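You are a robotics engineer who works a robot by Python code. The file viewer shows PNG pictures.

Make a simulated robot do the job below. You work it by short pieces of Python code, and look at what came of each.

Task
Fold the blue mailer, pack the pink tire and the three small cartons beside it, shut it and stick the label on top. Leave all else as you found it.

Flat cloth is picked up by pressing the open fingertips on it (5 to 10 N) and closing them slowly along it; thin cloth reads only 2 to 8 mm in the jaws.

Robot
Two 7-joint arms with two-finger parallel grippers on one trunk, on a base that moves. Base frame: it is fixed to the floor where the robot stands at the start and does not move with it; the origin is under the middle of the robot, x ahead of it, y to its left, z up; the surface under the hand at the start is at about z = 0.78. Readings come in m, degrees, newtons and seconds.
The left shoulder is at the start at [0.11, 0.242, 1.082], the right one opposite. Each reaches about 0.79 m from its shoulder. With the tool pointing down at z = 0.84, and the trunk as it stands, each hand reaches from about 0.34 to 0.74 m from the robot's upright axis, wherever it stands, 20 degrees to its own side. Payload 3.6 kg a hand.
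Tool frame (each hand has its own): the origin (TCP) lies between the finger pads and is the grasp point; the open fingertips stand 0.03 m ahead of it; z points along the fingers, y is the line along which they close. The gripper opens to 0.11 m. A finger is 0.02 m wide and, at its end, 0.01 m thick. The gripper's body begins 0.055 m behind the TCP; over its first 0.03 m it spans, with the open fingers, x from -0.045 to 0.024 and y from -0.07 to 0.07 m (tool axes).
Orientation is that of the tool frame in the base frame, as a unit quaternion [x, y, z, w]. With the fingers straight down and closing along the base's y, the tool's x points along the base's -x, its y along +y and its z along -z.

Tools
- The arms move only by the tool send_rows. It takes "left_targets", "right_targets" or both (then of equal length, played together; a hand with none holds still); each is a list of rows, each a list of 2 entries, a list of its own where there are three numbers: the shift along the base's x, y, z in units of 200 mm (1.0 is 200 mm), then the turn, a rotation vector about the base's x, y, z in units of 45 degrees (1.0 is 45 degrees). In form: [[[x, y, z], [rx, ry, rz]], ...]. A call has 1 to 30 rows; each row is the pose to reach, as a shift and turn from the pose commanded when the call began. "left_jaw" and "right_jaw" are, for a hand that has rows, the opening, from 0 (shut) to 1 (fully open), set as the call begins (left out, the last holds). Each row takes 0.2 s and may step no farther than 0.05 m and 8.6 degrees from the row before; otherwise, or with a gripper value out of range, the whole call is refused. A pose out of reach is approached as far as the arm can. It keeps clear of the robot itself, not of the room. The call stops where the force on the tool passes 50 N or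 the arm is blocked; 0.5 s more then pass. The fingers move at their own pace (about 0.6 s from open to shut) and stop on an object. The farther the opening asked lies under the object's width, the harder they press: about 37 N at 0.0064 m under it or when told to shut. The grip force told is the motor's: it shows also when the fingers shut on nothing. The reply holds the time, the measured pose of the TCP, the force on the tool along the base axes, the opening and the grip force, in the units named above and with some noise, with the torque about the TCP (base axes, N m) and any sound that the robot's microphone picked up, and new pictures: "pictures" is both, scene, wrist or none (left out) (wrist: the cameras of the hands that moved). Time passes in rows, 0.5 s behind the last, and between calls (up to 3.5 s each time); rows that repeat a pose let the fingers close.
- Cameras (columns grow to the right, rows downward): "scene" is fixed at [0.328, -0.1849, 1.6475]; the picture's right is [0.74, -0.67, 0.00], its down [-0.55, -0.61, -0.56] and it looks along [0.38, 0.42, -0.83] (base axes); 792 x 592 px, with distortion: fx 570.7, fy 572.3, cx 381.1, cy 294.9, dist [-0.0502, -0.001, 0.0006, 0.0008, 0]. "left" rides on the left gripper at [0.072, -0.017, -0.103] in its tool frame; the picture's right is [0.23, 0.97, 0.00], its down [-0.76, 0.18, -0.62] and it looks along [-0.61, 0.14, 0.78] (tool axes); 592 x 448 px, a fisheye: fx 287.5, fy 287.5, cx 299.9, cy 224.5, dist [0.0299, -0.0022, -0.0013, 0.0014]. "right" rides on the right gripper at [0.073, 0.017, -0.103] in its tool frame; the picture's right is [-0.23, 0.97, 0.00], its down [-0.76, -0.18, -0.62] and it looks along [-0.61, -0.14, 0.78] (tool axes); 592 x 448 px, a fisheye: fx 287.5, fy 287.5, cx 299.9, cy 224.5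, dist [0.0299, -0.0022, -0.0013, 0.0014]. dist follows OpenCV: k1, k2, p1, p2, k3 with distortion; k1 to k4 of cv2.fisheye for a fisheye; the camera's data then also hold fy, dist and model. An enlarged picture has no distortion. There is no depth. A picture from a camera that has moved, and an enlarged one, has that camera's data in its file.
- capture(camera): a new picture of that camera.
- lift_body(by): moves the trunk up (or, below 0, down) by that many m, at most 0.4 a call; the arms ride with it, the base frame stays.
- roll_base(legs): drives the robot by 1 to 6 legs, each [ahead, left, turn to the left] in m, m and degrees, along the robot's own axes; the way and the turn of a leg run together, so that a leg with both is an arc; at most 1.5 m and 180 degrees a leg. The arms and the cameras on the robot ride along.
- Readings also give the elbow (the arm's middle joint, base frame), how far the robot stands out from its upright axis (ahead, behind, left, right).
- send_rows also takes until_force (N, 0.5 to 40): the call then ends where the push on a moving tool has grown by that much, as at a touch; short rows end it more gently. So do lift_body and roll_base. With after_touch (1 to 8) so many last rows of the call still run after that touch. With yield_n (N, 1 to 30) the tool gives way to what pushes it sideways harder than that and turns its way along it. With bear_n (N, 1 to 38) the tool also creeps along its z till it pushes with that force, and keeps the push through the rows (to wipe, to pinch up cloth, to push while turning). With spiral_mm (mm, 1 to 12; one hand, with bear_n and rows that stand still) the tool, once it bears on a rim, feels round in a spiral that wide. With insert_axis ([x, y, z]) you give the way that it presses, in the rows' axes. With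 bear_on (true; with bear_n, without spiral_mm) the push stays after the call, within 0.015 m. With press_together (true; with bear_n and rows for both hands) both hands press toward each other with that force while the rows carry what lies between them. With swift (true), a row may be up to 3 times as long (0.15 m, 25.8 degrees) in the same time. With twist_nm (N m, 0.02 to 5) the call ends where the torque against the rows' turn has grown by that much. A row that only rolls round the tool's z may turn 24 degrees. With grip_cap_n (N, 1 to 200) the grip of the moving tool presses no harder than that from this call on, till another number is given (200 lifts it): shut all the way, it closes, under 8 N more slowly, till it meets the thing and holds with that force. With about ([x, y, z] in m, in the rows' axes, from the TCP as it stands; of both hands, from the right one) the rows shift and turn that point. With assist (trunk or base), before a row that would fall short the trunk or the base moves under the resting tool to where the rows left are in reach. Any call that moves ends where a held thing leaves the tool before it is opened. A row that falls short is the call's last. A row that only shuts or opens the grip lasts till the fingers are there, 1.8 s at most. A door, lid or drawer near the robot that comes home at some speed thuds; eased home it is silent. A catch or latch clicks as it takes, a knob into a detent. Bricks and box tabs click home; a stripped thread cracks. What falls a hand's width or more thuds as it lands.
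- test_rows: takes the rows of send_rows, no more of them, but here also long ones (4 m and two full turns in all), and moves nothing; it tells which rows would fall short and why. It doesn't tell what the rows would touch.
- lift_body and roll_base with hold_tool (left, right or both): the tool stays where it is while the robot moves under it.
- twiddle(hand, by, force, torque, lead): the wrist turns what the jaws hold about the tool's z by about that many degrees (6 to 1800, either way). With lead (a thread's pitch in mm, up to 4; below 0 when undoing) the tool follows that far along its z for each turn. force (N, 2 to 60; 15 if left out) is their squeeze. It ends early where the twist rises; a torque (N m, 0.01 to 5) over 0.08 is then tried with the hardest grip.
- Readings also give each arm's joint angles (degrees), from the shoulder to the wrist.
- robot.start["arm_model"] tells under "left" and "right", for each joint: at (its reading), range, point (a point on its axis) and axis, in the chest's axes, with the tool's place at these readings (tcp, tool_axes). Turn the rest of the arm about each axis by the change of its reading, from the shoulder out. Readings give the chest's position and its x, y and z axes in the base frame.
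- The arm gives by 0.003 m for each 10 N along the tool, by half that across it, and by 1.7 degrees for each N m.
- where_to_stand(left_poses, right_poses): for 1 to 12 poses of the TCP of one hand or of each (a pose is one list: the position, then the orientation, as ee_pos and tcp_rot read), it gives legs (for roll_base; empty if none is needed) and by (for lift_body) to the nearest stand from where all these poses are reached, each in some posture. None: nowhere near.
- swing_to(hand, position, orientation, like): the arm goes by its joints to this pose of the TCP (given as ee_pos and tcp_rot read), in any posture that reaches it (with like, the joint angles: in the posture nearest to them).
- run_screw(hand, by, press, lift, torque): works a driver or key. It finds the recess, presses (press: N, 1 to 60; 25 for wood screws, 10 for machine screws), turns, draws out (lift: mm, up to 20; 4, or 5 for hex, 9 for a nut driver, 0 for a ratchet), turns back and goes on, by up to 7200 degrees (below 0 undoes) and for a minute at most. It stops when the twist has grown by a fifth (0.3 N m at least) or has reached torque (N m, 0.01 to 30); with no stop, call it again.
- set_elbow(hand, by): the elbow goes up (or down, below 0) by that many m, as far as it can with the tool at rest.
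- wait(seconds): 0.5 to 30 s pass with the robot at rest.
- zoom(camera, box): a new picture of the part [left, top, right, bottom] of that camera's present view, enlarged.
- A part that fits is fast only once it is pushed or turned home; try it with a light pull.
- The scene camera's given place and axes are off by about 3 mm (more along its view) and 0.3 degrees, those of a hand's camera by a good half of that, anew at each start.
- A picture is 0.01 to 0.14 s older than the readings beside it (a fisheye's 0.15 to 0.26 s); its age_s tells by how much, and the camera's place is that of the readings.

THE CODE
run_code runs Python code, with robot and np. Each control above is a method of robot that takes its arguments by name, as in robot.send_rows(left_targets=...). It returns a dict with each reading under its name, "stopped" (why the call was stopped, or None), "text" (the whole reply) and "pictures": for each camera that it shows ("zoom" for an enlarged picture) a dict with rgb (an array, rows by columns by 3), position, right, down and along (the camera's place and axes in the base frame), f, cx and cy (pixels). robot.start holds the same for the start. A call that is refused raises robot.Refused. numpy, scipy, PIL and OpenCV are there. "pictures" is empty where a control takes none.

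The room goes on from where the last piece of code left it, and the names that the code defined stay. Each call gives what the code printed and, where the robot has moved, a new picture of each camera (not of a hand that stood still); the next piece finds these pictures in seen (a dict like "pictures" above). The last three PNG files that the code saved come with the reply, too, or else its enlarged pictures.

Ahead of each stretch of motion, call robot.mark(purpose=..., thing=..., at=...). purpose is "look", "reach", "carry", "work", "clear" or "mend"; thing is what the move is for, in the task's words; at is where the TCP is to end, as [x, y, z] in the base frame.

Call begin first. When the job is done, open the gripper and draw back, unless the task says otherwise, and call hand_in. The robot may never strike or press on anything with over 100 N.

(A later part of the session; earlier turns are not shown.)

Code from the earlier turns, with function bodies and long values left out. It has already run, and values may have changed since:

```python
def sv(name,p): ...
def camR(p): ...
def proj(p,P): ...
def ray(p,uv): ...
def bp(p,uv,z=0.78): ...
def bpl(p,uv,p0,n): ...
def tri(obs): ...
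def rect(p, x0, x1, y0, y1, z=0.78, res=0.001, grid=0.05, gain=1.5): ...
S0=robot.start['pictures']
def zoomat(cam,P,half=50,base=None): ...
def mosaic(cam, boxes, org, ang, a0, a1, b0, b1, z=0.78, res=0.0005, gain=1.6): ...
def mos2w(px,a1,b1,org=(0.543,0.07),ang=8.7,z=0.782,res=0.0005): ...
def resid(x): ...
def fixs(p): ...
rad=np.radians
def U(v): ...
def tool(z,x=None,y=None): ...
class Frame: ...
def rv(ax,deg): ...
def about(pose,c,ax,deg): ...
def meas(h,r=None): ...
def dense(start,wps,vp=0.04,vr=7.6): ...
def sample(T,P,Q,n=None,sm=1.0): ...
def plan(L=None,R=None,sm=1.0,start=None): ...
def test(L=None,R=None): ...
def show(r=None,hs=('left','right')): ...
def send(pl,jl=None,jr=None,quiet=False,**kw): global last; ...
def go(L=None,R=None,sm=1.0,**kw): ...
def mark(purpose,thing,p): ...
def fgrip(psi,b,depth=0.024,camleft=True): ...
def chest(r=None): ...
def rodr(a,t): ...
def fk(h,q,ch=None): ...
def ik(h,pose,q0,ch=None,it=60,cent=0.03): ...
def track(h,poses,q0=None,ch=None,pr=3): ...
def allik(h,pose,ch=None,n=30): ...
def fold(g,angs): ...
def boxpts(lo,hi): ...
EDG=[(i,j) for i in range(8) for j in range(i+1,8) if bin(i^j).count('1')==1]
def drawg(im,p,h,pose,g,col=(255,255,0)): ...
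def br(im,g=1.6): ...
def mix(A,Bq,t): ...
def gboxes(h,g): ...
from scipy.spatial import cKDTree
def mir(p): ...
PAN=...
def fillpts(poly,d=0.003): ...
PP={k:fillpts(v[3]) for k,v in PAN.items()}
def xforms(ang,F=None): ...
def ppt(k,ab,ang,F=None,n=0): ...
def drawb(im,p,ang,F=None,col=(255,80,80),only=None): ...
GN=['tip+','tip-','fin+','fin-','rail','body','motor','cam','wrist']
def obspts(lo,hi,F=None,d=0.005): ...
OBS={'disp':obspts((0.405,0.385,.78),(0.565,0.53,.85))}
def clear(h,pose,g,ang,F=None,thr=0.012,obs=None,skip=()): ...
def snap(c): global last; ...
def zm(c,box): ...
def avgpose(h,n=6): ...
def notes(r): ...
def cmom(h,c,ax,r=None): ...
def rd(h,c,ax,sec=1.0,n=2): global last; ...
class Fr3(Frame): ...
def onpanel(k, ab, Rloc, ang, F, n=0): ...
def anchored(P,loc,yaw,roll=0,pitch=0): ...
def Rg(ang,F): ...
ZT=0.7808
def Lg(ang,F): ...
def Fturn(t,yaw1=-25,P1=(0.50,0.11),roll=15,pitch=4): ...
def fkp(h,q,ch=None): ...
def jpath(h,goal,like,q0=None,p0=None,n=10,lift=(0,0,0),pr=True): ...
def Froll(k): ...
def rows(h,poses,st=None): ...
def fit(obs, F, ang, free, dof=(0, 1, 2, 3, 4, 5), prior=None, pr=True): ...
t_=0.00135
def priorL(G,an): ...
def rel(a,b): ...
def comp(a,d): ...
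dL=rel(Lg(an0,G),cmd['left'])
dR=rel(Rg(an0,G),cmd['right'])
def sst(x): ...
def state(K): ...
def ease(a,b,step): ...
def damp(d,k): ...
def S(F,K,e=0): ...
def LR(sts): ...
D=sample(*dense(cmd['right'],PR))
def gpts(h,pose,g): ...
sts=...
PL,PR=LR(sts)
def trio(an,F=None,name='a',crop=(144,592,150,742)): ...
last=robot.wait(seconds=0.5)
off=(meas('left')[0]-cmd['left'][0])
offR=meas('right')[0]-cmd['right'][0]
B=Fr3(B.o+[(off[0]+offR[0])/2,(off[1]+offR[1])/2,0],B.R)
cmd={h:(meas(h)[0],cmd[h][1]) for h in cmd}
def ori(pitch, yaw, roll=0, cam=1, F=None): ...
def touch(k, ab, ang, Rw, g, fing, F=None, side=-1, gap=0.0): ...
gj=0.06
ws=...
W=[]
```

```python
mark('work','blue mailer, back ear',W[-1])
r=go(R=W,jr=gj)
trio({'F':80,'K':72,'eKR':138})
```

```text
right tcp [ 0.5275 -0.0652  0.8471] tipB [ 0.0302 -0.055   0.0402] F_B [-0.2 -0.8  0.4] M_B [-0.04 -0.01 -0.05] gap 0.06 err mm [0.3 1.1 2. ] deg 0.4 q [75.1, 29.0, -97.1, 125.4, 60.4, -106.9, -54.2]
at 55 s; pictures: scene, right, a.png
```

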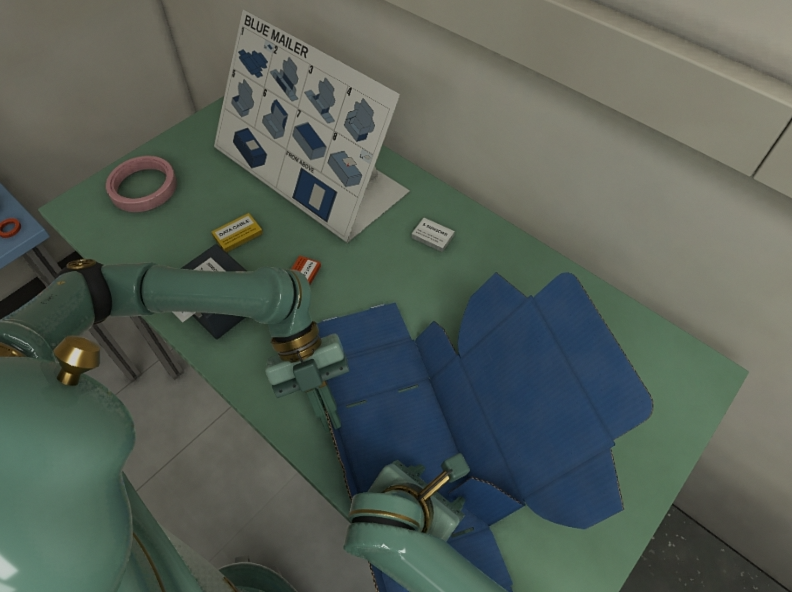

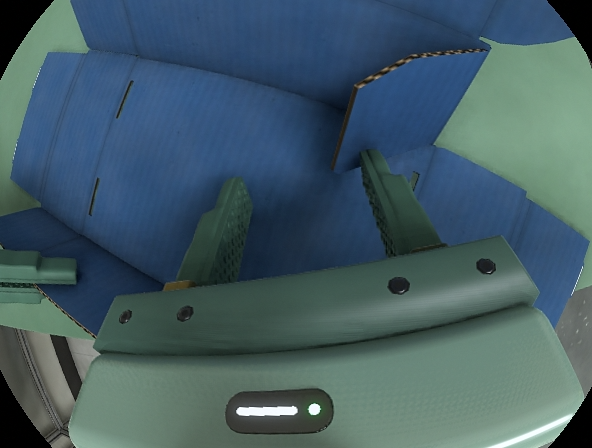

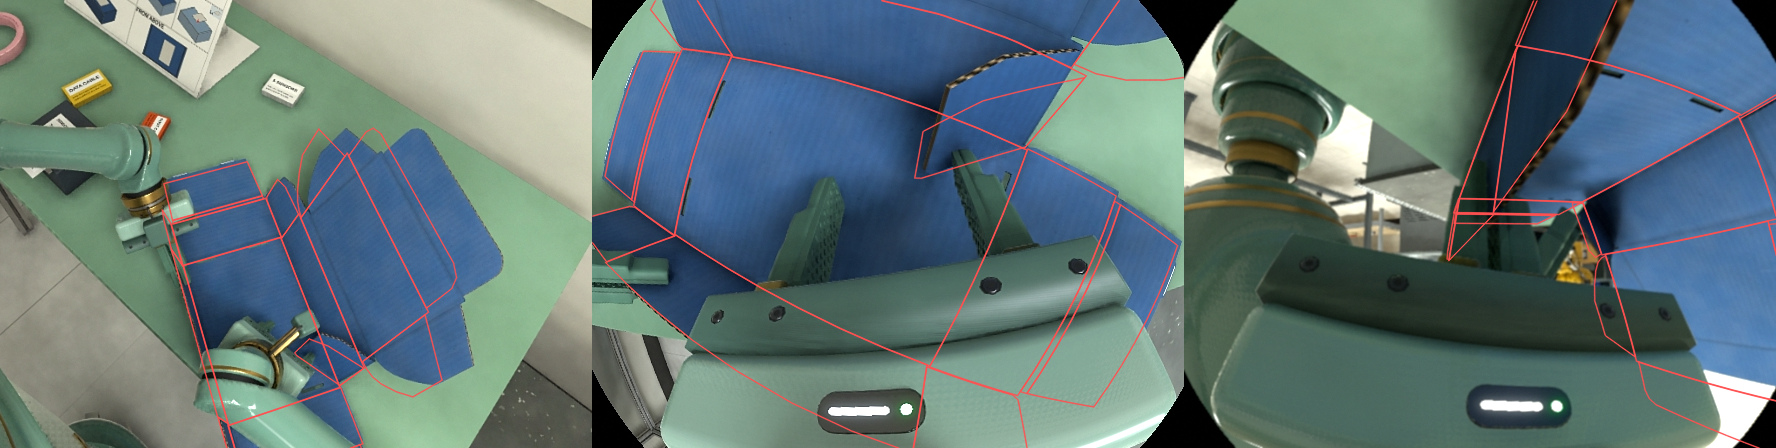

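```python
q=seen['right']; p=fixs(seen['scene'])
ob=[(q,'eKR',(.1435,-.2025),(356,86)),(q,'eKR',(.0905,-.2025),(333,167)),(q,'eKR',(.1605,-.123),(488,48)),(q,'base',(.0843,-.1255),(436,146)),(q,'oR',(.0852,-.2038),(527,190)),(q,'base',(.0443,.1193),(126,99)),(q,'base',(-.0443,.1193),(94.5,196)),
(p,'lid',(.3272,-.115),(615,444)),(p,'lid',(.3272,.115),(532,296)),(p,'dR',(.296,-.1835),(623,510)),(p,'dL',(.296,.1835),(497,273)),(p,'K',(.162,.123),(457,355)),(p,'iL',(.078,.286),(396,303))]
G,an=fit(ob,B,{'F':80,'K':60,'eKR':130},['K','eKR','lid'],dof=(0,1,5)); print(B.o)
```

```text
o [ 0.5422 -0.0003  0.7822] ypr [-24.3   0.    0. ] {'F': 80.0, 'K': 57.2, 'eKR': 133.0, 'lid': -1.0} res [1.  1.1 0.6 1.8 2.7 1.3 0.9 1.8 1.4 2.6 0.6 2.1 3.2]
[ 0.5402 -0.0003  0.7822]
at 55 s; pictures: none, as the robot has not moved
```

```python
B=G
def ort(al,be,yaw=0,cam=1,F=None):
    # fingers down, camera toward +a (cam=1) or -a; tips lean forward by al, toward +b by be
    return (F or B).R*rv([0,0,1],yaw)*rv([1,0,0],be)*rv([0,1,0],-al)*tool([0,0,-1],x=[cam,0,0])
def tipat(v,Rw,F=None): return ((F or B).p(v)-Rw.apply([0,0,.03]),Rw)
def fdist(h,pose,g,k,ang,F=None,parts=4):
    R,t=xforms(ang,F)[k]; Q=(PP[k]@R.T+t-pose[0])@pose[1].as_matrix(); o=[]
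    for lo,hi in gboxes(h,g)[:parts]:
        d=np.maximum(np.array(lo)-Q,Q-np.array(hi)); o.append((np.linalg.norm(np.maximum(d,0),axis=1)+np.minimum(d.max(1),0)).min())
    return min(o)
def touch2(h,k,ab,ang,Rw,g,fing,F=None,side=-1,gap=0.0):
    p=touch(k,ab,ang,Rw,g,fing,F,side,gap+0.03); n=side*xforms(ang,F)[k][0][:,2]
    for _ in range(12):
        d=fdist(h,p,g,k,ang,F)-0.00135-gap; p=(p[0]-n*d*0.9,p[1])
    return p
A0={'F':85,'K':60,'eKR':80}
W=[tipat((0.0,-0.075,0.06),ori(57,28)),tipat((-0.045,-0.12,0.112),ort(28,5)),tipat((-0.118,-0.175,0.10),ort(25,0)),touch2('right','eFR',(-0.127,-0.183),dict(A0,eFR=0),ort(22,0),0,0,gap=0.008)]
WE=[]
for e in (0,20,40,60,80,100,120,140):
    a2=dict(A0,eFR=e); p=touch2('right','eFR',(-0.127,-0.181),a2,ort(22-17*e/140,20*e/140),0,0); WE.append((p[0],p[1],0.45))
    print(e,B.inv(p[0]+p[1].apply([0,0,.03])),clear('right',p,0,a2,thr=.02))
pl=plan(R=W); print(len(pl['right']),[clear('right',p,0.06 if i<3 else 0.0,dict(A0,eKR=120 if i<2 else 80),thr=.012) for i,p in enumerate(pl['right'])])
def Lh(Fa): return comp(Lg({'F':Fa},B),dL)
dL=rel(Lg({'F':80},B),cmd['left']); print(dL[0],dL[1].as_rotvec(degrees=True))
r=test(R=pl['right']+WE)
```

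```text
0 [-0.0988 -0.181   0.0416] {'eFR': 'tip+ 1'}
20 [-0.0811 -0.1822  0.0431] {'eFR': 'tip- 1'}
40 [-0.0616 -0.1765  0.0448] {'eFR': 'tip- 1'}
60 [-0.0452 -0.1645  0.0463] {'eFR': 'tip- 1'}
80 [-0.0332 -0.1449  0.0473] {'eFR': 'tip- 1'}
100 [-0.029  -0.1253  0.0477] {'eFR': 'tip- 1'}
120 [-0.0309 -0.1063  0.0475] {'eFR': 'tip- 1'}
140 [-0.0396 -0.0881  0.0468] {'eFR': 'tip- 1'}
10 [{'eKR': 'tip+ 3'}, {}, {}, {}, {}, {}, {}, {}, {'eFR': 'tip+ 11'}, {'eFR': 'tip- 9'}]
[ 0.0006 -0.0013 -0.0011] [ 0.431  -0.1182  0.5136]
right hand would fall short: row 7, 8, 9, 10, 11, 12, 13, 14 (row 7: the arm would meet the robot's body; short by 0.037 m and 2.0 degrees; another posture of the arm reaches the last pose; with assist the robot looks for a place from which the rows are in reach)
at 55 s; pictures: scene
```

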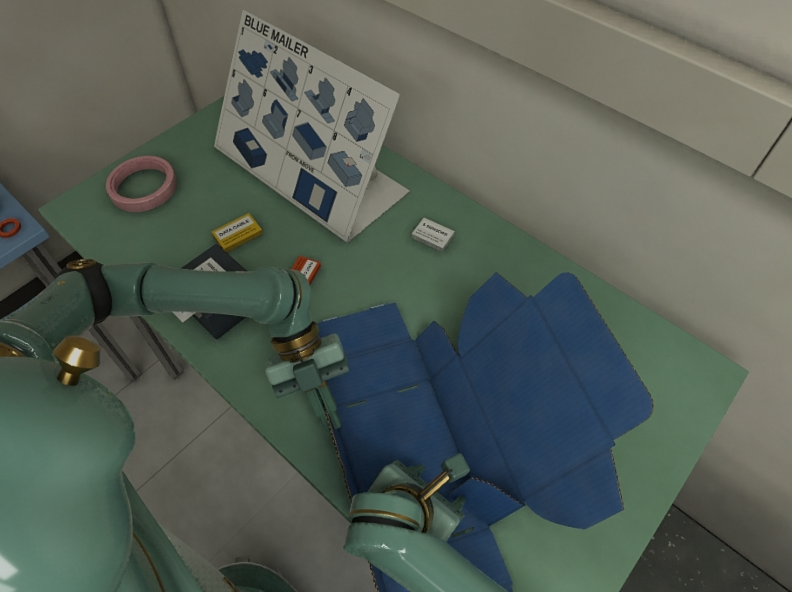

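```python
B0=B; B1=Fr3([0.615,-0.02,0.7822],rv([0,0,1],-8))
def Fmix(A,Bq,t): return Fr3(A.o*(1-t)+Bq.o*t,mix(A.R,Bq.R,t))
def remap(p,A,Bq): return (Bq.p(A.inv(p[0])),Bq.R*A.R.inv()*p[1])
W=[tipat((-0.005,-0.075,0.06),ori(58,28)),tipat((-0.05,-0.125,0.115),ort(15,12)),tipat((-0.118,-0.18,0.105),ort(5,18)),touch2('right','eFR',(-0.127,-0.181),dict(A0,eFR=0),ort(4,20),0,0,gap=0.008)]
Wd=sample(*dense(cmd['right'],[(w[0],w[1],0.8) for w in W])); n=len(Wd)
ts=[sst((i+1)/n) for i in range(n)]
PR=[remap(p,B0,Fmix(B0,B1,t)) for p,t in zip(Wd,ts)]
PL=[comp(Lg({'F':80+5*t},Fmix(B0,B1,t)),dL) for t in ts]
print(n,[clear('right',p,0.06 if i<3 else 0.0,dict(A0,eKR=120 if i<2 else 80),thr=.012) for i,p in enumerate(Wd)])
print('steps',max(np.linalg.norm(a[0]-b[0]) for a,b in zip([cmd['right']]+PR,PR)),max(np.degrees((a[1]*b[1].inv()).magnitude()) for a,b in zip([cmd['right']]+PR,PR)))
WE=[]
for e in (0,20,40,60,80,100,120,141):
    a2=dict(A0,eFR=e); p=touch2('right','eFR',(-0.127,-0.181),a2,ort(4,20,F=B1),0,0,F=B1); WE.append((p[0],p[1],0.45))
r=test(L=PL+[PL[-1]]*8,R=PR+WE)
```

```text
13 [{'eKR': 'tip+ 1'}, {}, {}, {}, {}, {}, {}, {}, {}, {}, {}, {'eFR': 'tip- 11'}, {'eFR': 'tip- 9'}]
steps 0.032488704778882806 4.824467356388046
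every row is in reach
at 55 s; pictures: scene
```

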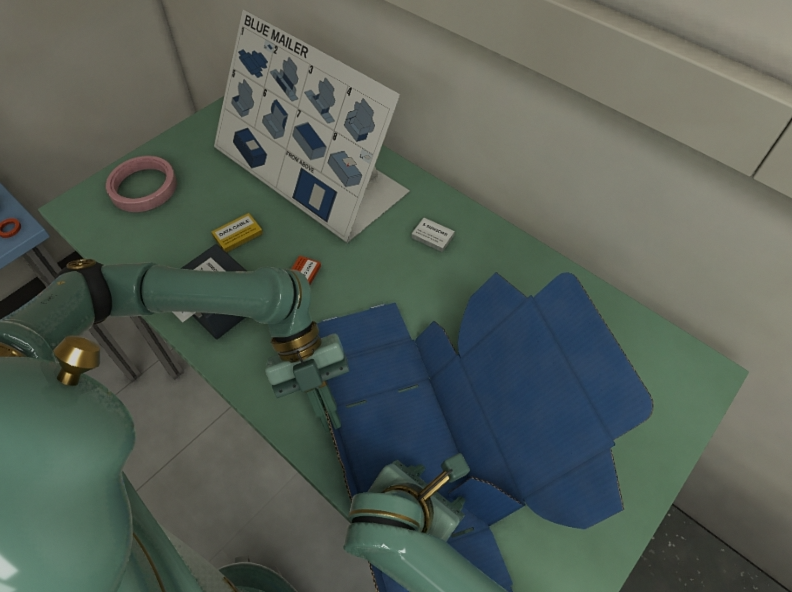

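```python
print([clear('right',p,0.06,dict(A0,eKR=120 if i<2 else 80),thr=.010) for i,p in enumerate(Wd)])
mark('reach','blue mailer, front right ear',PR[-1])
r=send({'left':PL,'right':PR}); B=B1; show()
trio(dict(A0))
```

```text
[{'eKR': 'tip+ 1'}, {}, {}, {}, {}, {}, {}, {}, {}, {}, {}, {'eFR': 'tip- 10'}, {'eFR': 'tip- 9'}]
left tcp [0.5378 0.0852 0.8537] tipB [-0.0322  0.058   0.0486] F_B [-0.5  0.1  0.2] M_B [ 0.06 -0.02 -0.02] gap 0.0023 err mm [0.7 0.9 2.4] deg 0.2 q [48.8, 39.8, -52.8, 108.7, 104.2, -81.9, -27.0]
right tcp [ 0.4781 -0.1951  0.8509] tipB [ 0.0209 -0.1935  0.0406] F_B [ 0.  -0.8  0.2] M_B [ 0.01  0.03 -0.03] gap 0.0602 err mm [-1.4 -1.  -0.2] deg 0.2 q [63.1, 63.1, -75.2, 130.7, 89.5, -78.1, -83.5]
left tcp [0.5378 0.0852 0.8537] tipB [-0.0894  0.0741  0.0486] F_B [-0.4  0.2  0.2] M_B [ 0.06 -0.03 -0.02] gap 0.0023 err mm [0.7 0.9 2.4] deg 0.2 q [48.8, 39.8, -52.8, 108.7, 104.2, -81.9, -27.0]
right tcp [ 0.4781 -0.1951  0.8509] tipB [-0.1092 -0.1822  0.0406] F_B [-0.2 -0.7  0.2] M_B [ 0.02  0.02 -0.03] gap 0.0602 err mm [-1.4 -1.  -0.2] deg 0.2 q [63.1, 63.1, -75.2, 130.7, 89.5, -78.1, -83.5]
at 58 s; pictures: scene, right, left, a.png
```

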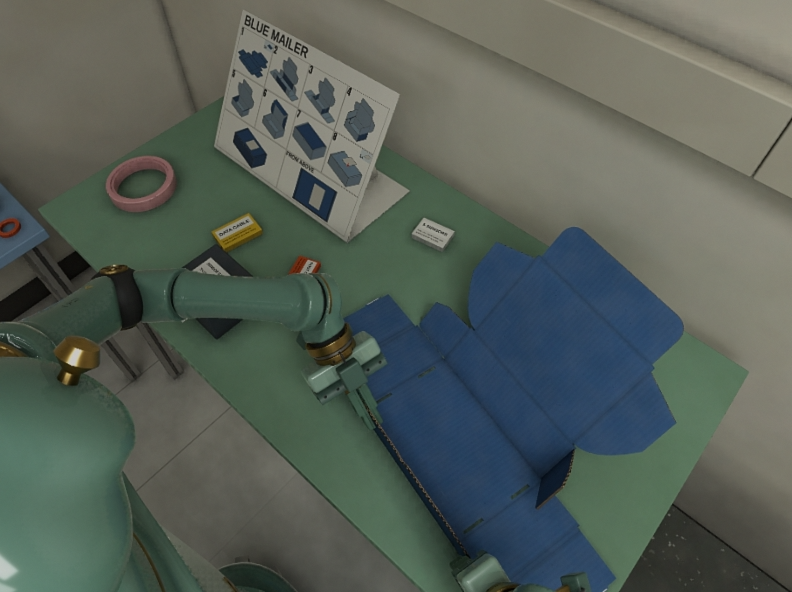

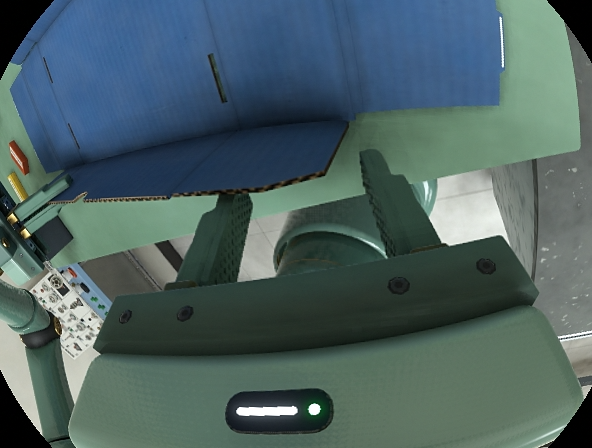

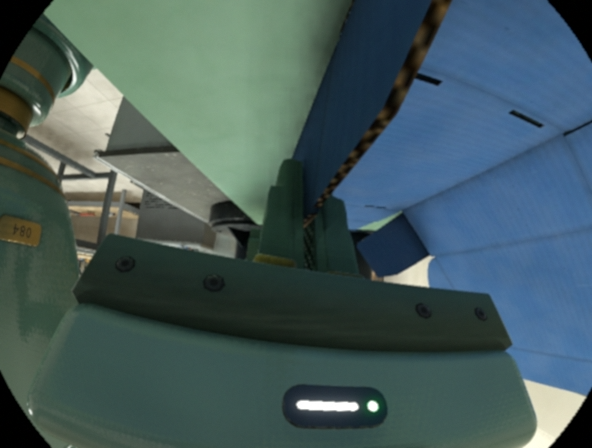

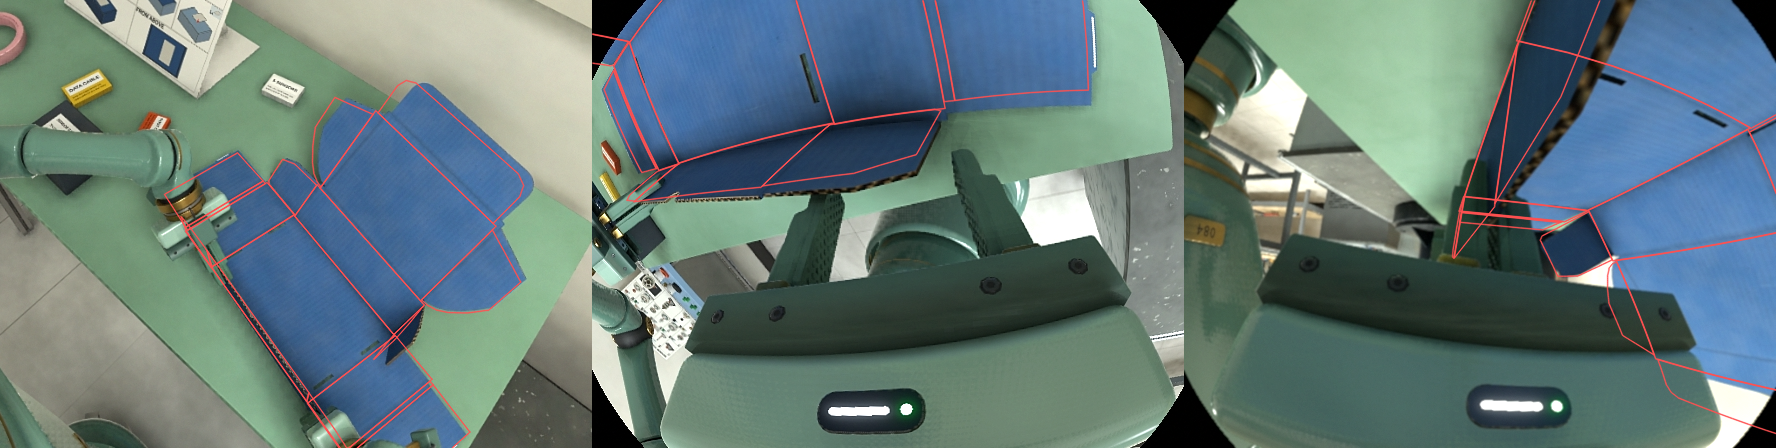

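```python
q=seen['right']; p=fixs(seen['scene']); l=seen['left']
ob=[(q,'base',(-.0443,-.1193),(218,78)),(q,'iR',(-.078,-.286),(499,104)),(q,'eFR',(-.1435,-.2025),(325,174)),(q,'eFR',(-.1605,-.123),(171,195)),(q,'base',(-.0443,.1193),(73,135)),
(p,'lid',(.3272,-.115),(653,369)),(p,'lid',(.3272,.115),(531,258)),(p,'K',(.162,.123),(470,328)),(p,'iL',(.078,.286),(389,295)),(p,'base',(.0443,-.1193),(520,491)),(p,'base',(-.0443,-.1193),(475,524)),(p,'base',(.0443,.1193),(424,372)),(p,'eKR',(.0905,-.2025),(537,506)),(p,'eKR',(.1605,-.123),(574,449)),
(l,'base',(-.0443,.1193),(428,79)),(l,'base',(.0443,.1193),(526,119)),(l,'eKR',(.0905,-.2025),(358,243)),(l,'eKR',(.1435,-.2025),(377,275))]
G,an=fit(ob,B,A0,['F','K','eKR','lid'],dof=(0,1,5)); B=G; A0=an
WE=[]
for e in (0,20,40,60,80,100,120,141):
    a2=dict(A0,eFR=e); p=touch2('right','eFR',(-0.127,-0.181),a2,ort(4,20),0,0); WE.append((p[0],p[1],0.5 if e else 0.15))
mark('work','blue mailer, front right ear',WE[-1])
r=go(R=WE,jr=0.0); show(hs=['left'])
trio(dict(A0,eFR=141))
```

```text
o [ 0.6146 -0.0186  0.7822] ypr [-8.9  0.   0. ] {'F': 81.3, 'K': 53.0, 'eKR': 67.3, 'lid': 4.5} res [2.9 5.1 2.3 1.5 2.3 3.5 5.9 1.7 0.7 1.3 3.  5.5 3.9 1.8 9.4 3.5 3.6 3. ]
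right tcp [ 0.5551 -0.1075  0.8611] tipB [-0.043  -0.0868  0.0508] F_B [-0.1 -0.7  0.3] M_B [-0.07 -0.   -0.02] gap 0.0 err mm [ 0.9 -0.1  1.4] deg 0.1 q [71.3, 41.7, -76.6, 113.6, 93.3, -85.7, -76.6]
left tcp [0.5378 0.0852 0.8536] tipB [-0.0898  0.0714  0.0485] F_B [-0.2  1.8  0. ] M_B [ 0.07 -0.06  0.04] gap 0.0029 err mm [0.7 0.9 2.3] deg 0.1 q [48.6, 39.9, -52.8, 108.9, 103.8, -81.7, -26.8]
at 61 s; pictures: scene, right, a.png
```

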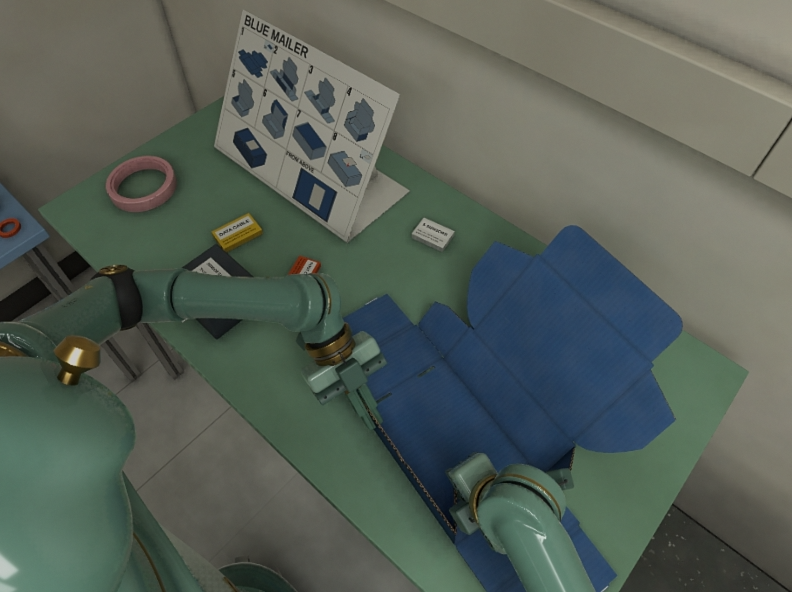

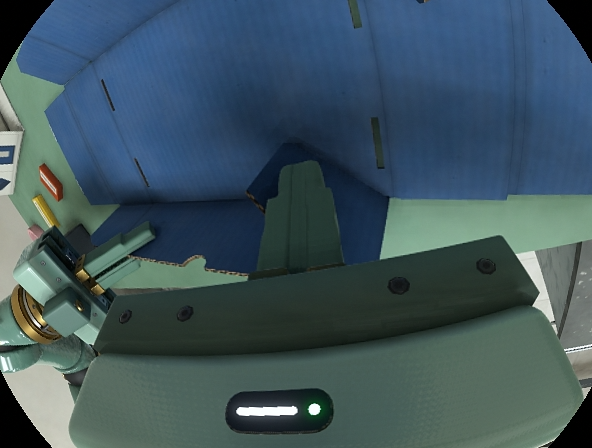

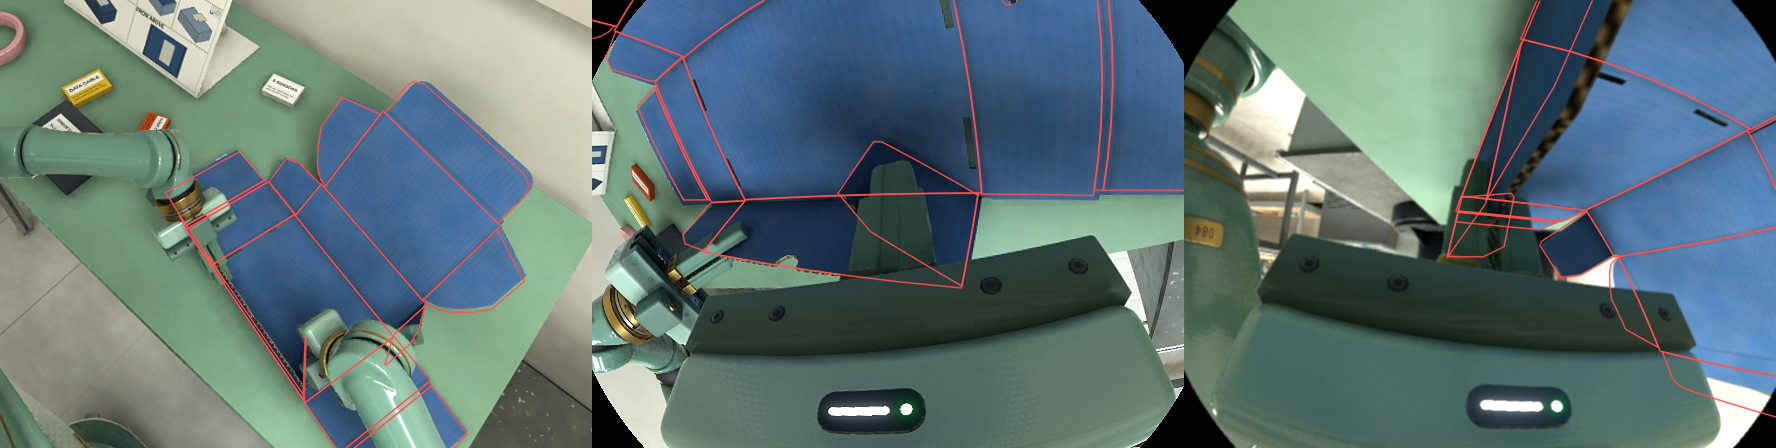

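```python
zA=zm('right',[300,0,592,240]); zB=zm('right',[30,50,230,290]); zC=zm('scene',[340,280,500,420])
sv('a',br(zA['rgb'],1.3)); sv('b',br(zB['rgb'],1.3)); sv('c',br(zC['rgb'],1.8))
```

```text
at 61 s; pictures: a.png, b.png, c.png
```

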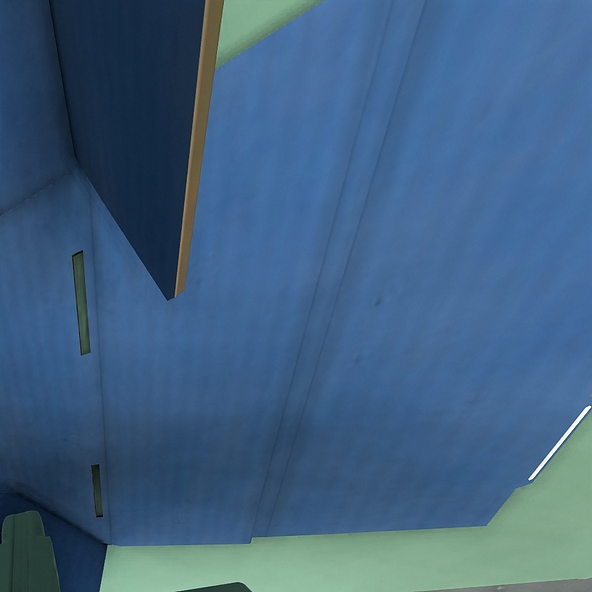

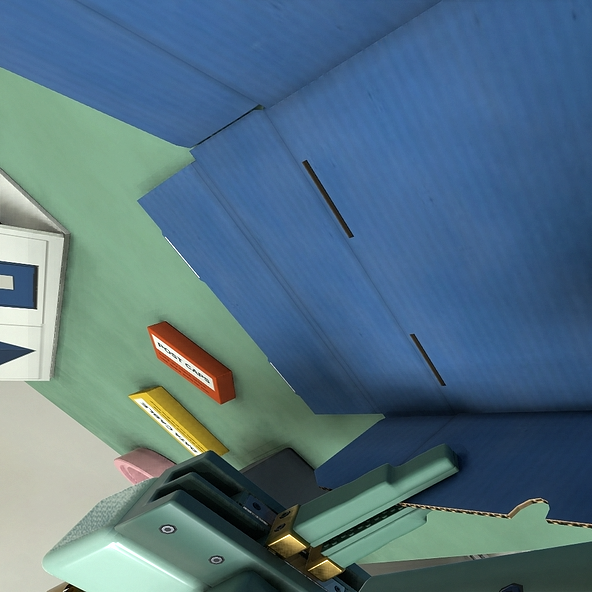

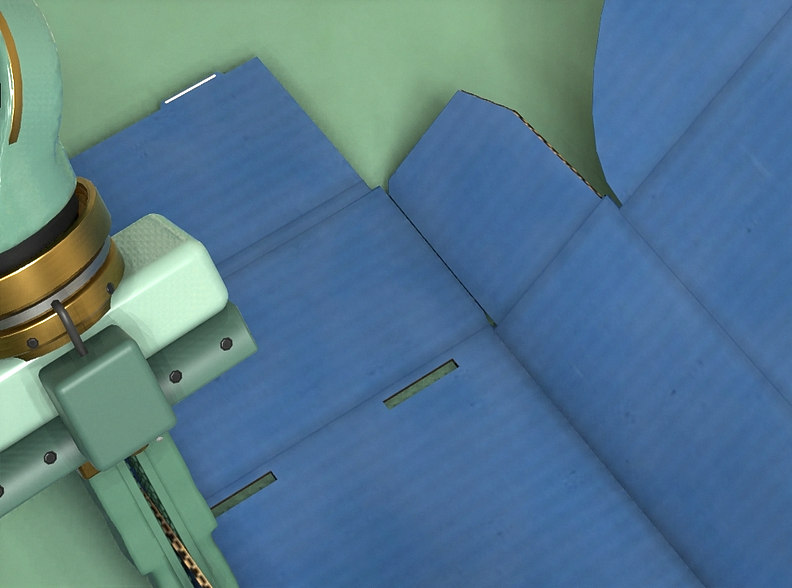

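```python
ob=[(zA,'base',(.0443,-.1193,t_),(81.5,304)),(zA,'base',(-.0443,-.1193,t_),(97.5,491)),(zA,'oR',(-.0852,-.2038,t_),(250,543)),(zA,'iR',(-.078,-.286,t_),(486,525)),(zA,'eKR',(.0905,-.2025),(180,295)),
(zB,'base',(.0443,.1193,t_),(329,200)),(zB,'base',(-.0443,.1193,t_),(428,360)),(zB,'iL',(.078,.286,t_),(138,202)),(zB,'iL',(-.078,.286,t_),(316,413)),(zB,'F',(-.1505,0),(535,503)),
(zC,'base',(.0443,.1193,t_),(421,383.5)),(zC,'iL',(.078,.286,t_),(257,57)),(zC,'oL',(.0852,.2038,t_),(379,186)),(zC,'K',(.162,.123,t_),(607,197)),(zC,'eKL',(.1435,.2025,t_),(460,92))]
Lm=meas('left')
G,an=fit(ob,B,A0,['F','K','eKR'],prior=lambda G,an:[(G.o[2]-0.7825)/0.002]); print('L rel',rel(Lg(an,G),Lm)[0],rel(Lg(an,G),Lm)[1].as_rotvec(degrees=True))
G,an=fit(ob,B,A0,['F','K','eKR'],dof=(0,1,5)); print('L rel',rel(Lg(an,G),Lm)[0],rel(Lg(an,G),Lm)[1].as_rotvec(degrees=True))
```

```text
o [ 0.6117 -0.0201  0.7858] ypr [-8.4  0.1 -0.2] {'F': 85.2, 'K': 50.6, 'eKR': 65.8, 'lid': 4.5} res [0.6 0.7 0.6 0.4 1.1 3.4 2.4 1.9 0.8 2.4 2.  3.1 1.5 0.7 1.2]
L rel [ 0.0023  0.0018 -0.0007] [ 0.171  -0.1187  0.2574]
o [ 0.612  -0.0185  0.7822] ypr [-8.5  0.   0. ] {'F': 83.3, 'K': 50.1, 'eKR': 64.6, 'lid': 4.5} res [1.7 2.  3.3 3.5 1.8 1.1 1.6 3.7 3.6 4.2 2.7 4.3 2.5 1.8 2.1]
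L rel [-0.0013  0.004  -0.0021] [ 1.3829 -0.0041 -0.8973]
at 61 s; pictures: none, as the robot has not moved
```

```python
G,an=fit(ob,B,A0,['F','K','eKR'],prior=lambda G,an:[(G.o[2]-0.7825)/0.002],pr=False)
Bc=G; A0=dict(an,lid=7,eFR=70); cmd={h:(meas(h)[0],cmd[h][1]) for h in cmd}
dL=rel(Lg(A0,Bc),cmd['left'])
pS=fixs(S0['scene']); print(bp(pS,(748,372),ZT),bp(pS,(620,590),ZT),bp(S0['right'],(131,157),ZT))
B2=Fr3([0.548,-0.09,0.7828],rv([0,0,1],6))
print('flap corners',B2.p((-.078,-.286,0)),B2.p((.078,-.286,0)))
B=Bc
W=[tipat((-0.028,-0.112,0.082),ort(8,24)),tipat((-0.035,-0.19,0.108),ort(15,36)),tipat((-0.02,-0.30,0.06),ort(22,52)),tipat((0.005,-0.325,0.0),ort(25,62))]
Wd=sample(*dense(cmd['right'],[(w[0],w[1],0.7) for w in W])); n=len(Wd)
ts=[sst((i+1)/n) for i in range(n)]
PR=[remap(p,Bc,Fmix(Bc,B2,t)) for p,t in zip(Wd,ts)]
PL=[comp(Lg({'F':A0['F']-2*t},Fmix(Bc,B2,t)),dL) for t in ts]
def steps(h,P): 
    Q=[cmd[h]]+list(P); return round(max(np.linalg.norm(a[0]-b[0]) for a,b in zip(Q,Q[1:])),3),round(max(np.degrees((a[1]*b[1].inv()).magnitude()) for a,b in zip(Q,Q[1:])),1)
print(n,steps('right',PR),steps('left',PL),[clear('right',p,0,dict(A0,eFR=125 if i<1 else 100 if i<3 else 70),thr=.012) for i,p in enumerate(Wd)])
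# left grip on the back left ear
gam=40; RLK=tool([-np.sin(rad(gam)),-np.cos(rad(gam)),0],x=[-np.cos(rad(gam)),np.sin(rad(gam)),0])
def LK(ang,F): return onpanel('eKL',(0.127,0.160),RLK,ang,F)
for K in (50,60,90): a2=dict(A0,K=K,F=74); print(K,clear('left',LK(a2,B2),0.04 if K==50 else .003,a2,B2,thr=.02))
gK=LK(A0,B2); preK=(gK[0]-gK[1].apply([0,0,.06]),gK[1])
outL=(PL[-1][0]-PL[-1][1].apply([0,0,.06]),PL[-1][1])
r=test(L=PL+[outL,preK,gK,LK(dict(A0,K=90),B2)],R=PR+[PR[-1]]*4)
```

```text
[ 1.085  -0.2812  0.7808] [ 0.6382 -0.3257  0.7808] [ 0.4576 -0.3371  0.7808]
flap corners [ 0.5003 -0.3826  0.7828] [ 0.6555 -0.3663  0.7828]
13 (np.float64(0.037), np.float64(4.3)) (np.float64(0.015), np.float64(1.7)) [{'eFR': 'tip- -4'}, {'eFR': 'tip+ -1'}, {}, {}, {}, {}, {}, {}, {}, {}, {}, {'table': 'rail 1'}, {'table': 'rail -13'}]
50 {'eKL': 'tip+ 20', 'table': 'tip+ 10'}
60 {'eKL': 'fin+ 1'}
90 {'eKL': 'tip+ 1'}
every row is in reach
at 61 s; pictures: scene
```

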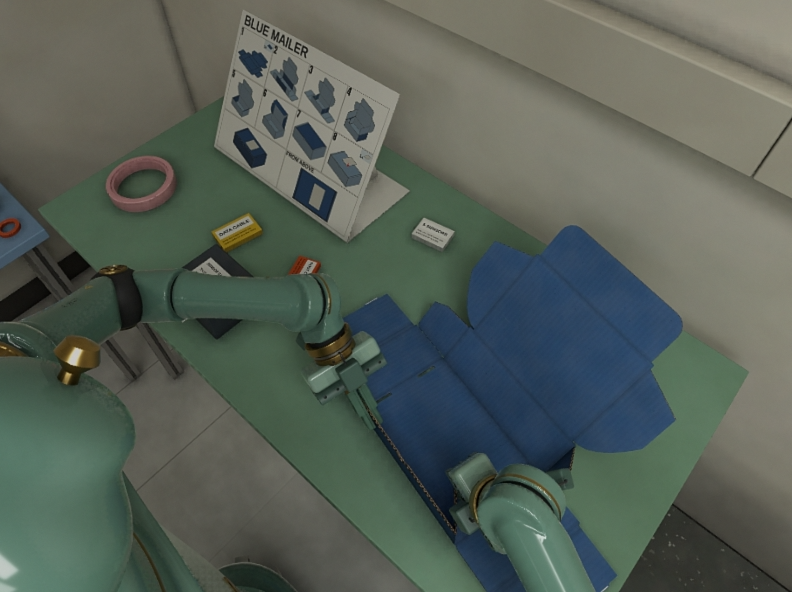

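```python
def clear(h,pose,g,ang,F=None,thr=0.012,obs=None,skip=()):
    T=xforms(ang,F); Rm=pose[1].as_matrix(); out={}
    sets={k:PP[k]@T[k][0].T+T[k][1] for k in PAN if k not in skip}; sets.update(OBS if obs is None else obs)
    gb=gboxes(h,g)
    for k,P in sets.items():
        Q=(P-pose[0])@Rm
        for nm,(lo,hi) in zip(GN,gb):
            d=np.maximum(np.array(lo)-Q,Q-np.array(hi)); dd=(np.linalg.norm(np.maximum(d,0),axis=1)+np.minimum(d.max(1),0)).min()
            if dd<thr and dd<out.get(k,(9,))[0]: out[k]=(dd,nm)
    for nm,(lo,hi) in zip(GN,gb):
        W=pose[0]+pose[1].apply(boxpts(lo,hi)); W=np.vstack([np.linspace(W[i],W[j],6) for i,j in EDG])
        d=np.stack([0.418-0.095*W[:,1]-W[:,0],-0.337+0.07*(W[:,0]-0.458)-W[:,1],W[:,2]-ZT],1)
        dd=(np.linalg.norm(np.maximum(d,0),axis=1)+np.minimum(d.max(1),0)).min()
        if dd<thr and dd<out.get('table',(9,))[0]: out['table']=(dd,nm)
    return {k:'%s %.0f'%(v[1],v[0]*1000) for k,v in out.items()}
W=[tipat((-0.028,-0.112,0.082),ort(8,24)),tipat((-0.035,-0.19,0.108),ort(15,36)),tipat((-0.02,-0.305,0.06),ort(22,52)),tipat((0.0,-0.325,-0.024),ort(25,62)),tipat((0.015,-0.272,-0.032),ort(25,62))]
Wd=sample(*dense(cmd['right'],[(w[0],w[1],0.7) for w in W])); n=len(Wd)
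ts=[sst((i+1)/(n-4)) for i in range(n)]
PR=[remap(p,Bc,Fmix(Bc,B2,t)) for p,t in zip(Wd,ts)]
PL=[comp(Lg({'F':A0['F']-2*t},Fmix(Bc,B2,t)),dL) for t in ts]
print(n,steps('right',PR),[clear('right',p,0,A0,Fmix(Bc,B2,t),thr=.02) for p,t in zip(PR,ts)][4:])
test(L=PL,R=PR)
mark('reach','blue mailer, right side wall',PR[-1])
r=send({'left':PL,'right':PR}); B=B2; A0['F']-=2; show()
trio(A0)
```

```text
16 (np.float64(0.037), np.float64(4.3)) [{}, {}, {}, {}, {}, {}, {}, {}, {}, {}, {'iR': 'tip- 16'}, {'iR': 'fin- 8'}]
every row is in reach
left tcp [ 0.4496 -0.005   0.8522] tipB [-0.1548 -0.0266  0.0442] F_B [ 0.4 -0.1  4.8] M_B [ 0.21 -0.13 -0.04] gap 0.0029 err mm [1.4 1.5 1.6] deg 0.7 q [38.3, 29.9, -59.9, 128.4, 67.5, -83.9, 11.6]
right tcp [ 0.5821 -0.383   0.7596] tipB [ 0.0297 -0.337  -0.0385] F_B [0.4 1.4 0.6] M_B [-0.02 -0.   -0.05] gap 0.0 err mm [ 0.9  1.1 -4. ] deg 0.3 q [23.3, 33.1, 9.4, 59.3, 128.4, -106.9, -167.3]
left tcp [ 0.4496 -0.005   0.8522] tipB [-0.0861  0.0755  0.0466] F_B [ 0.4 -0.2  4.8] M_B [ 0.17 -0.18 -0.04] gap 0.0029 err mm [1.4 1.5 1.6] deg 0.7 q [38.3, 29.9, -59.9, 128.4, 67.5, -83.9, 11.6]
right tcp [ 0.5821 -0.383   0.7596] tipB [ 0.0158 -0.2709 -0.036 ] F_B [0.7 1.2 0.6] M_B [-0.02  0.   -0.05] gap 0.0 err mm [ 0.9  1.1 -4. ] deg 0.3 q [23.3, 33.1, 9.4, 59.3, 128.4, -106.9, -167.3]
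at 65 s; pictures: scene, right, left, a.png
```

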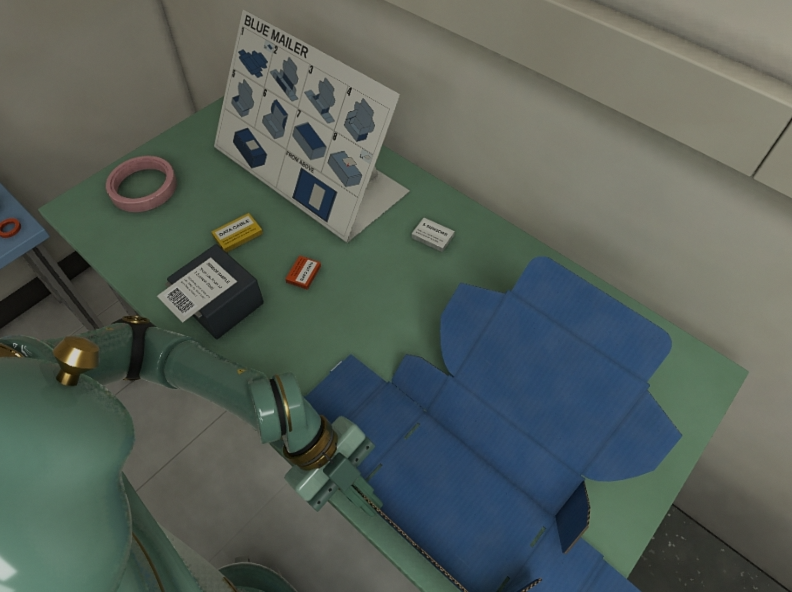

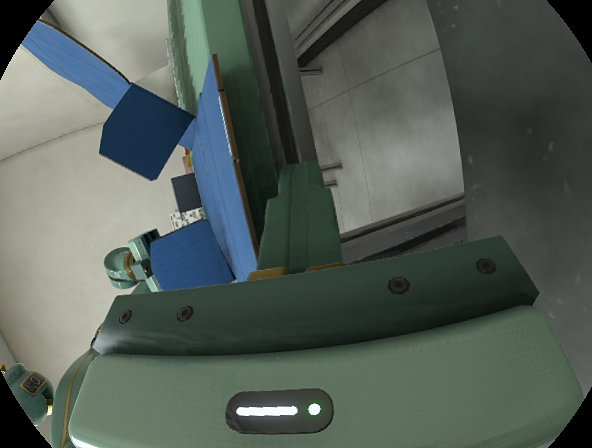

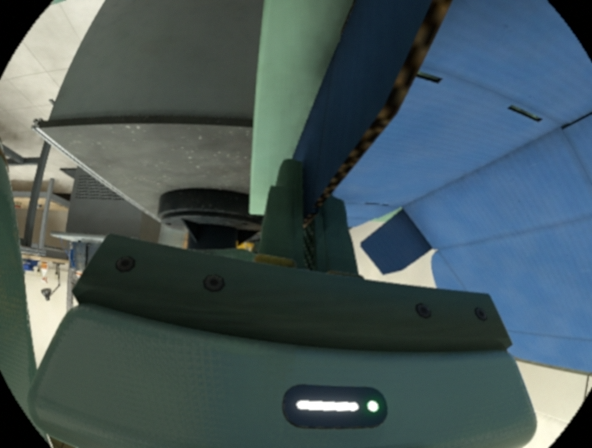

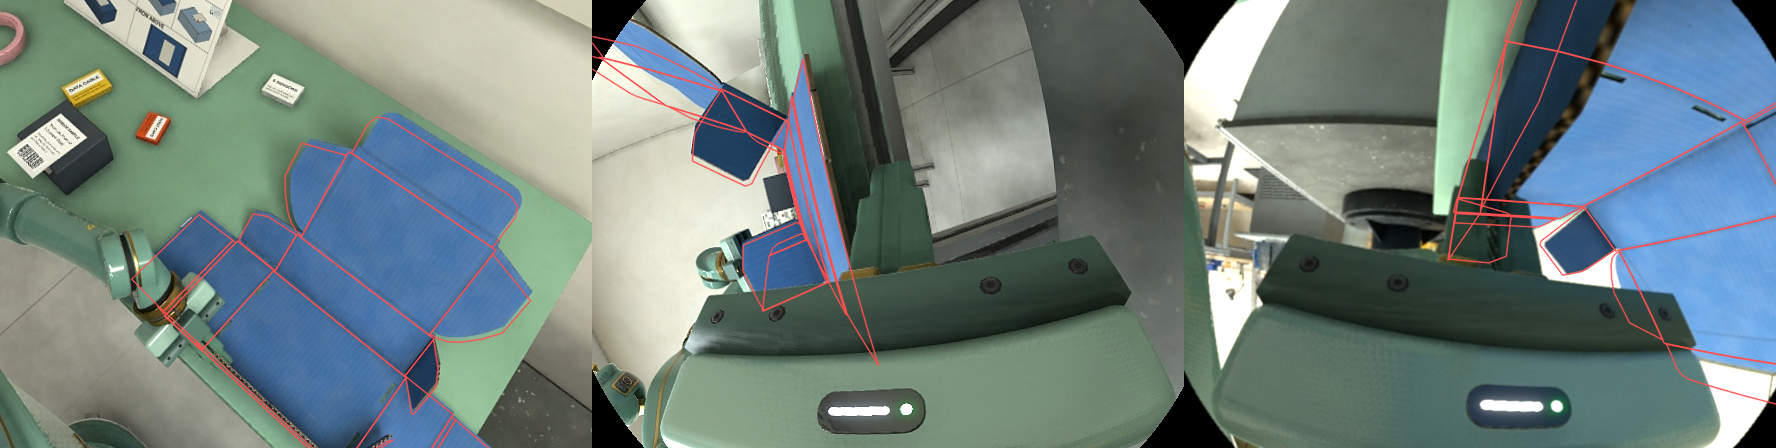

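```python
zC=zm('scene',[320,330,520,480]); zD=zm('scene',[470,450,660,592]); q=seen['right']; l=seen['left']
sv('a',br(zC['rgb'],1.8)); sv('b',br(zD['rgb'],1.8))
```

```text
at 65 s; pictures: a.png, b.png
```

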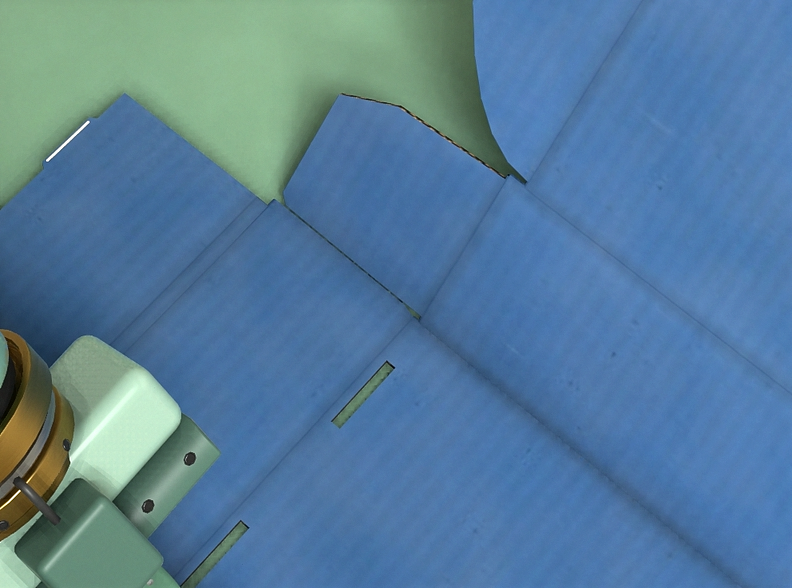

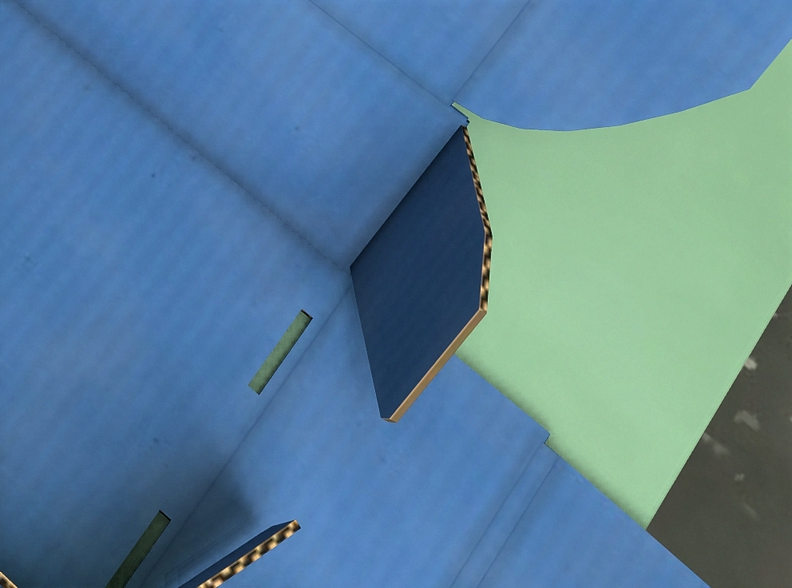

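```python
ob=[(zC,'base',(.0443,.1193,t_),(363.5,394.5)),(zC,'iL',(.078,.286,t_),(126,94)),(zC,'oL',(.0852,.2038,t_),(274,200)),(zC,'K',(.162,.123,t_),(510,176)),(zC,'eKL',(.1435,.2025,t_),(341,96)),
(zD,'base',(.0443,-.1193,t_),(281,352)),(zD,'oR',(.0852,-.2038,t_),(549,434)),(zD,'eKR',(.0905,-.2025),(393,420)),(zD,'eKR',(.1435,-.2025),(484,311)),(zD,'eKR',(.1605,-.123),(465,127)),(zD,'eFR',(-.1435,-.2025),(297,524)),
(q,'eKR',(.0905,-.2025),(152,179)),(q,'eKR',(.1435,-.2025),(100,153)),(q,'eKR',(.1605,-.123),(132,84)),(q,'iR',(.078,-.286),(215,55)),(l,'base',(-.0443,.1193,t_),(428,77)),(l,'base',(.0443,.1193,t_),(524,113)),(l,'eKR',(.0905,-.2025),(361,243)),(l,'eKR',(.1435,-.2025),(384,274))]
G,an=fit(ob,B,A0,['K','eKR','eFR'],dof=(0,1,2,5)); B=Fr3([*G.o[:2],0.7828],G.R); A0=dict(an,lid=0)
cmd={h:(meas(h)[0]-[0,0,0.0012*(h=='left')],cmd[h][1]) for h in cmd}
gK=LK(A0,B); preK=(gK[0]-gK[1].apply([0,0,.055]),gK[1])
outL=(cmd['left'][0]-cmd['left'][1].apply([0,0,.055]),cmd['left'][1])
midL=((outL[0]+preK[0])/2+[0,0.01,0.02],mix(outL[1],preK[1],0.5))
pl=plan(L=[outL,midL,preK,(gK[0],gK[1],0.5)]); a2=dict(A0,F=73)
print(len(pl['left']),[clear('left',p,0.034,a2,thr=.012) for p in pl['left']])
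test(L=pl['left']+[LK(dict(A0,K=K),B) for K in(60,75,90)])
```

```text
o [ 0.5537 -0.0876  0.7813] ypr [5.3 0.  0. ] {'F': 83.2, 'K': 48.9, 'eKR': 65.3, 'lid': 7.0, 'eFR': 71.2} res [1.1 1.1 1.9 0.6 1.1 0.4 0.7 0.8 0.8 1.2 0.9 0.5 0.8 1.5 1.  8.  3.6 2.9 1.6]
12 [{'F': 'tip- 7'}, {'F': 'tip- 3', 'eFL': 'tip- 8'}, {}, {}, {}, {}, {}, {'eKL': 'tip+ 1'}, {}, {}, {}, {'table': 'tip+ 11'}]
every row is in reach
at 65 s; pictures: scene
```

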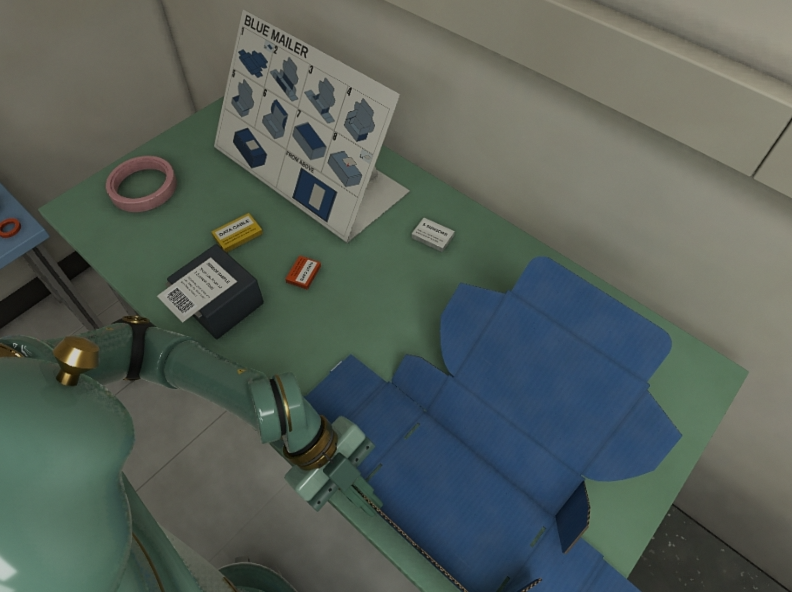

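```python
z=zm('scene',[280,410,410,530]); sv('a',np.hstack([br(z['rgb']),drawb(drawg(br(z['rgb']),z,'left',meas('left'),.003),z,A0,only=['F','base'])]))
z2=zm('left',[380,40,580,300]); sv('b',np.hstack([br(z2['rgb'],1.3),drawb(br(z2['rgb'],1.3),z2,A0)]))
print(last['robot x, y, heading'],last['chest position'])
```

```text
[0.0998, 0.0043, 0.1] [0.16, -0.0011, 1.1578]
at 65 s; pictures: a.png, b.png
```

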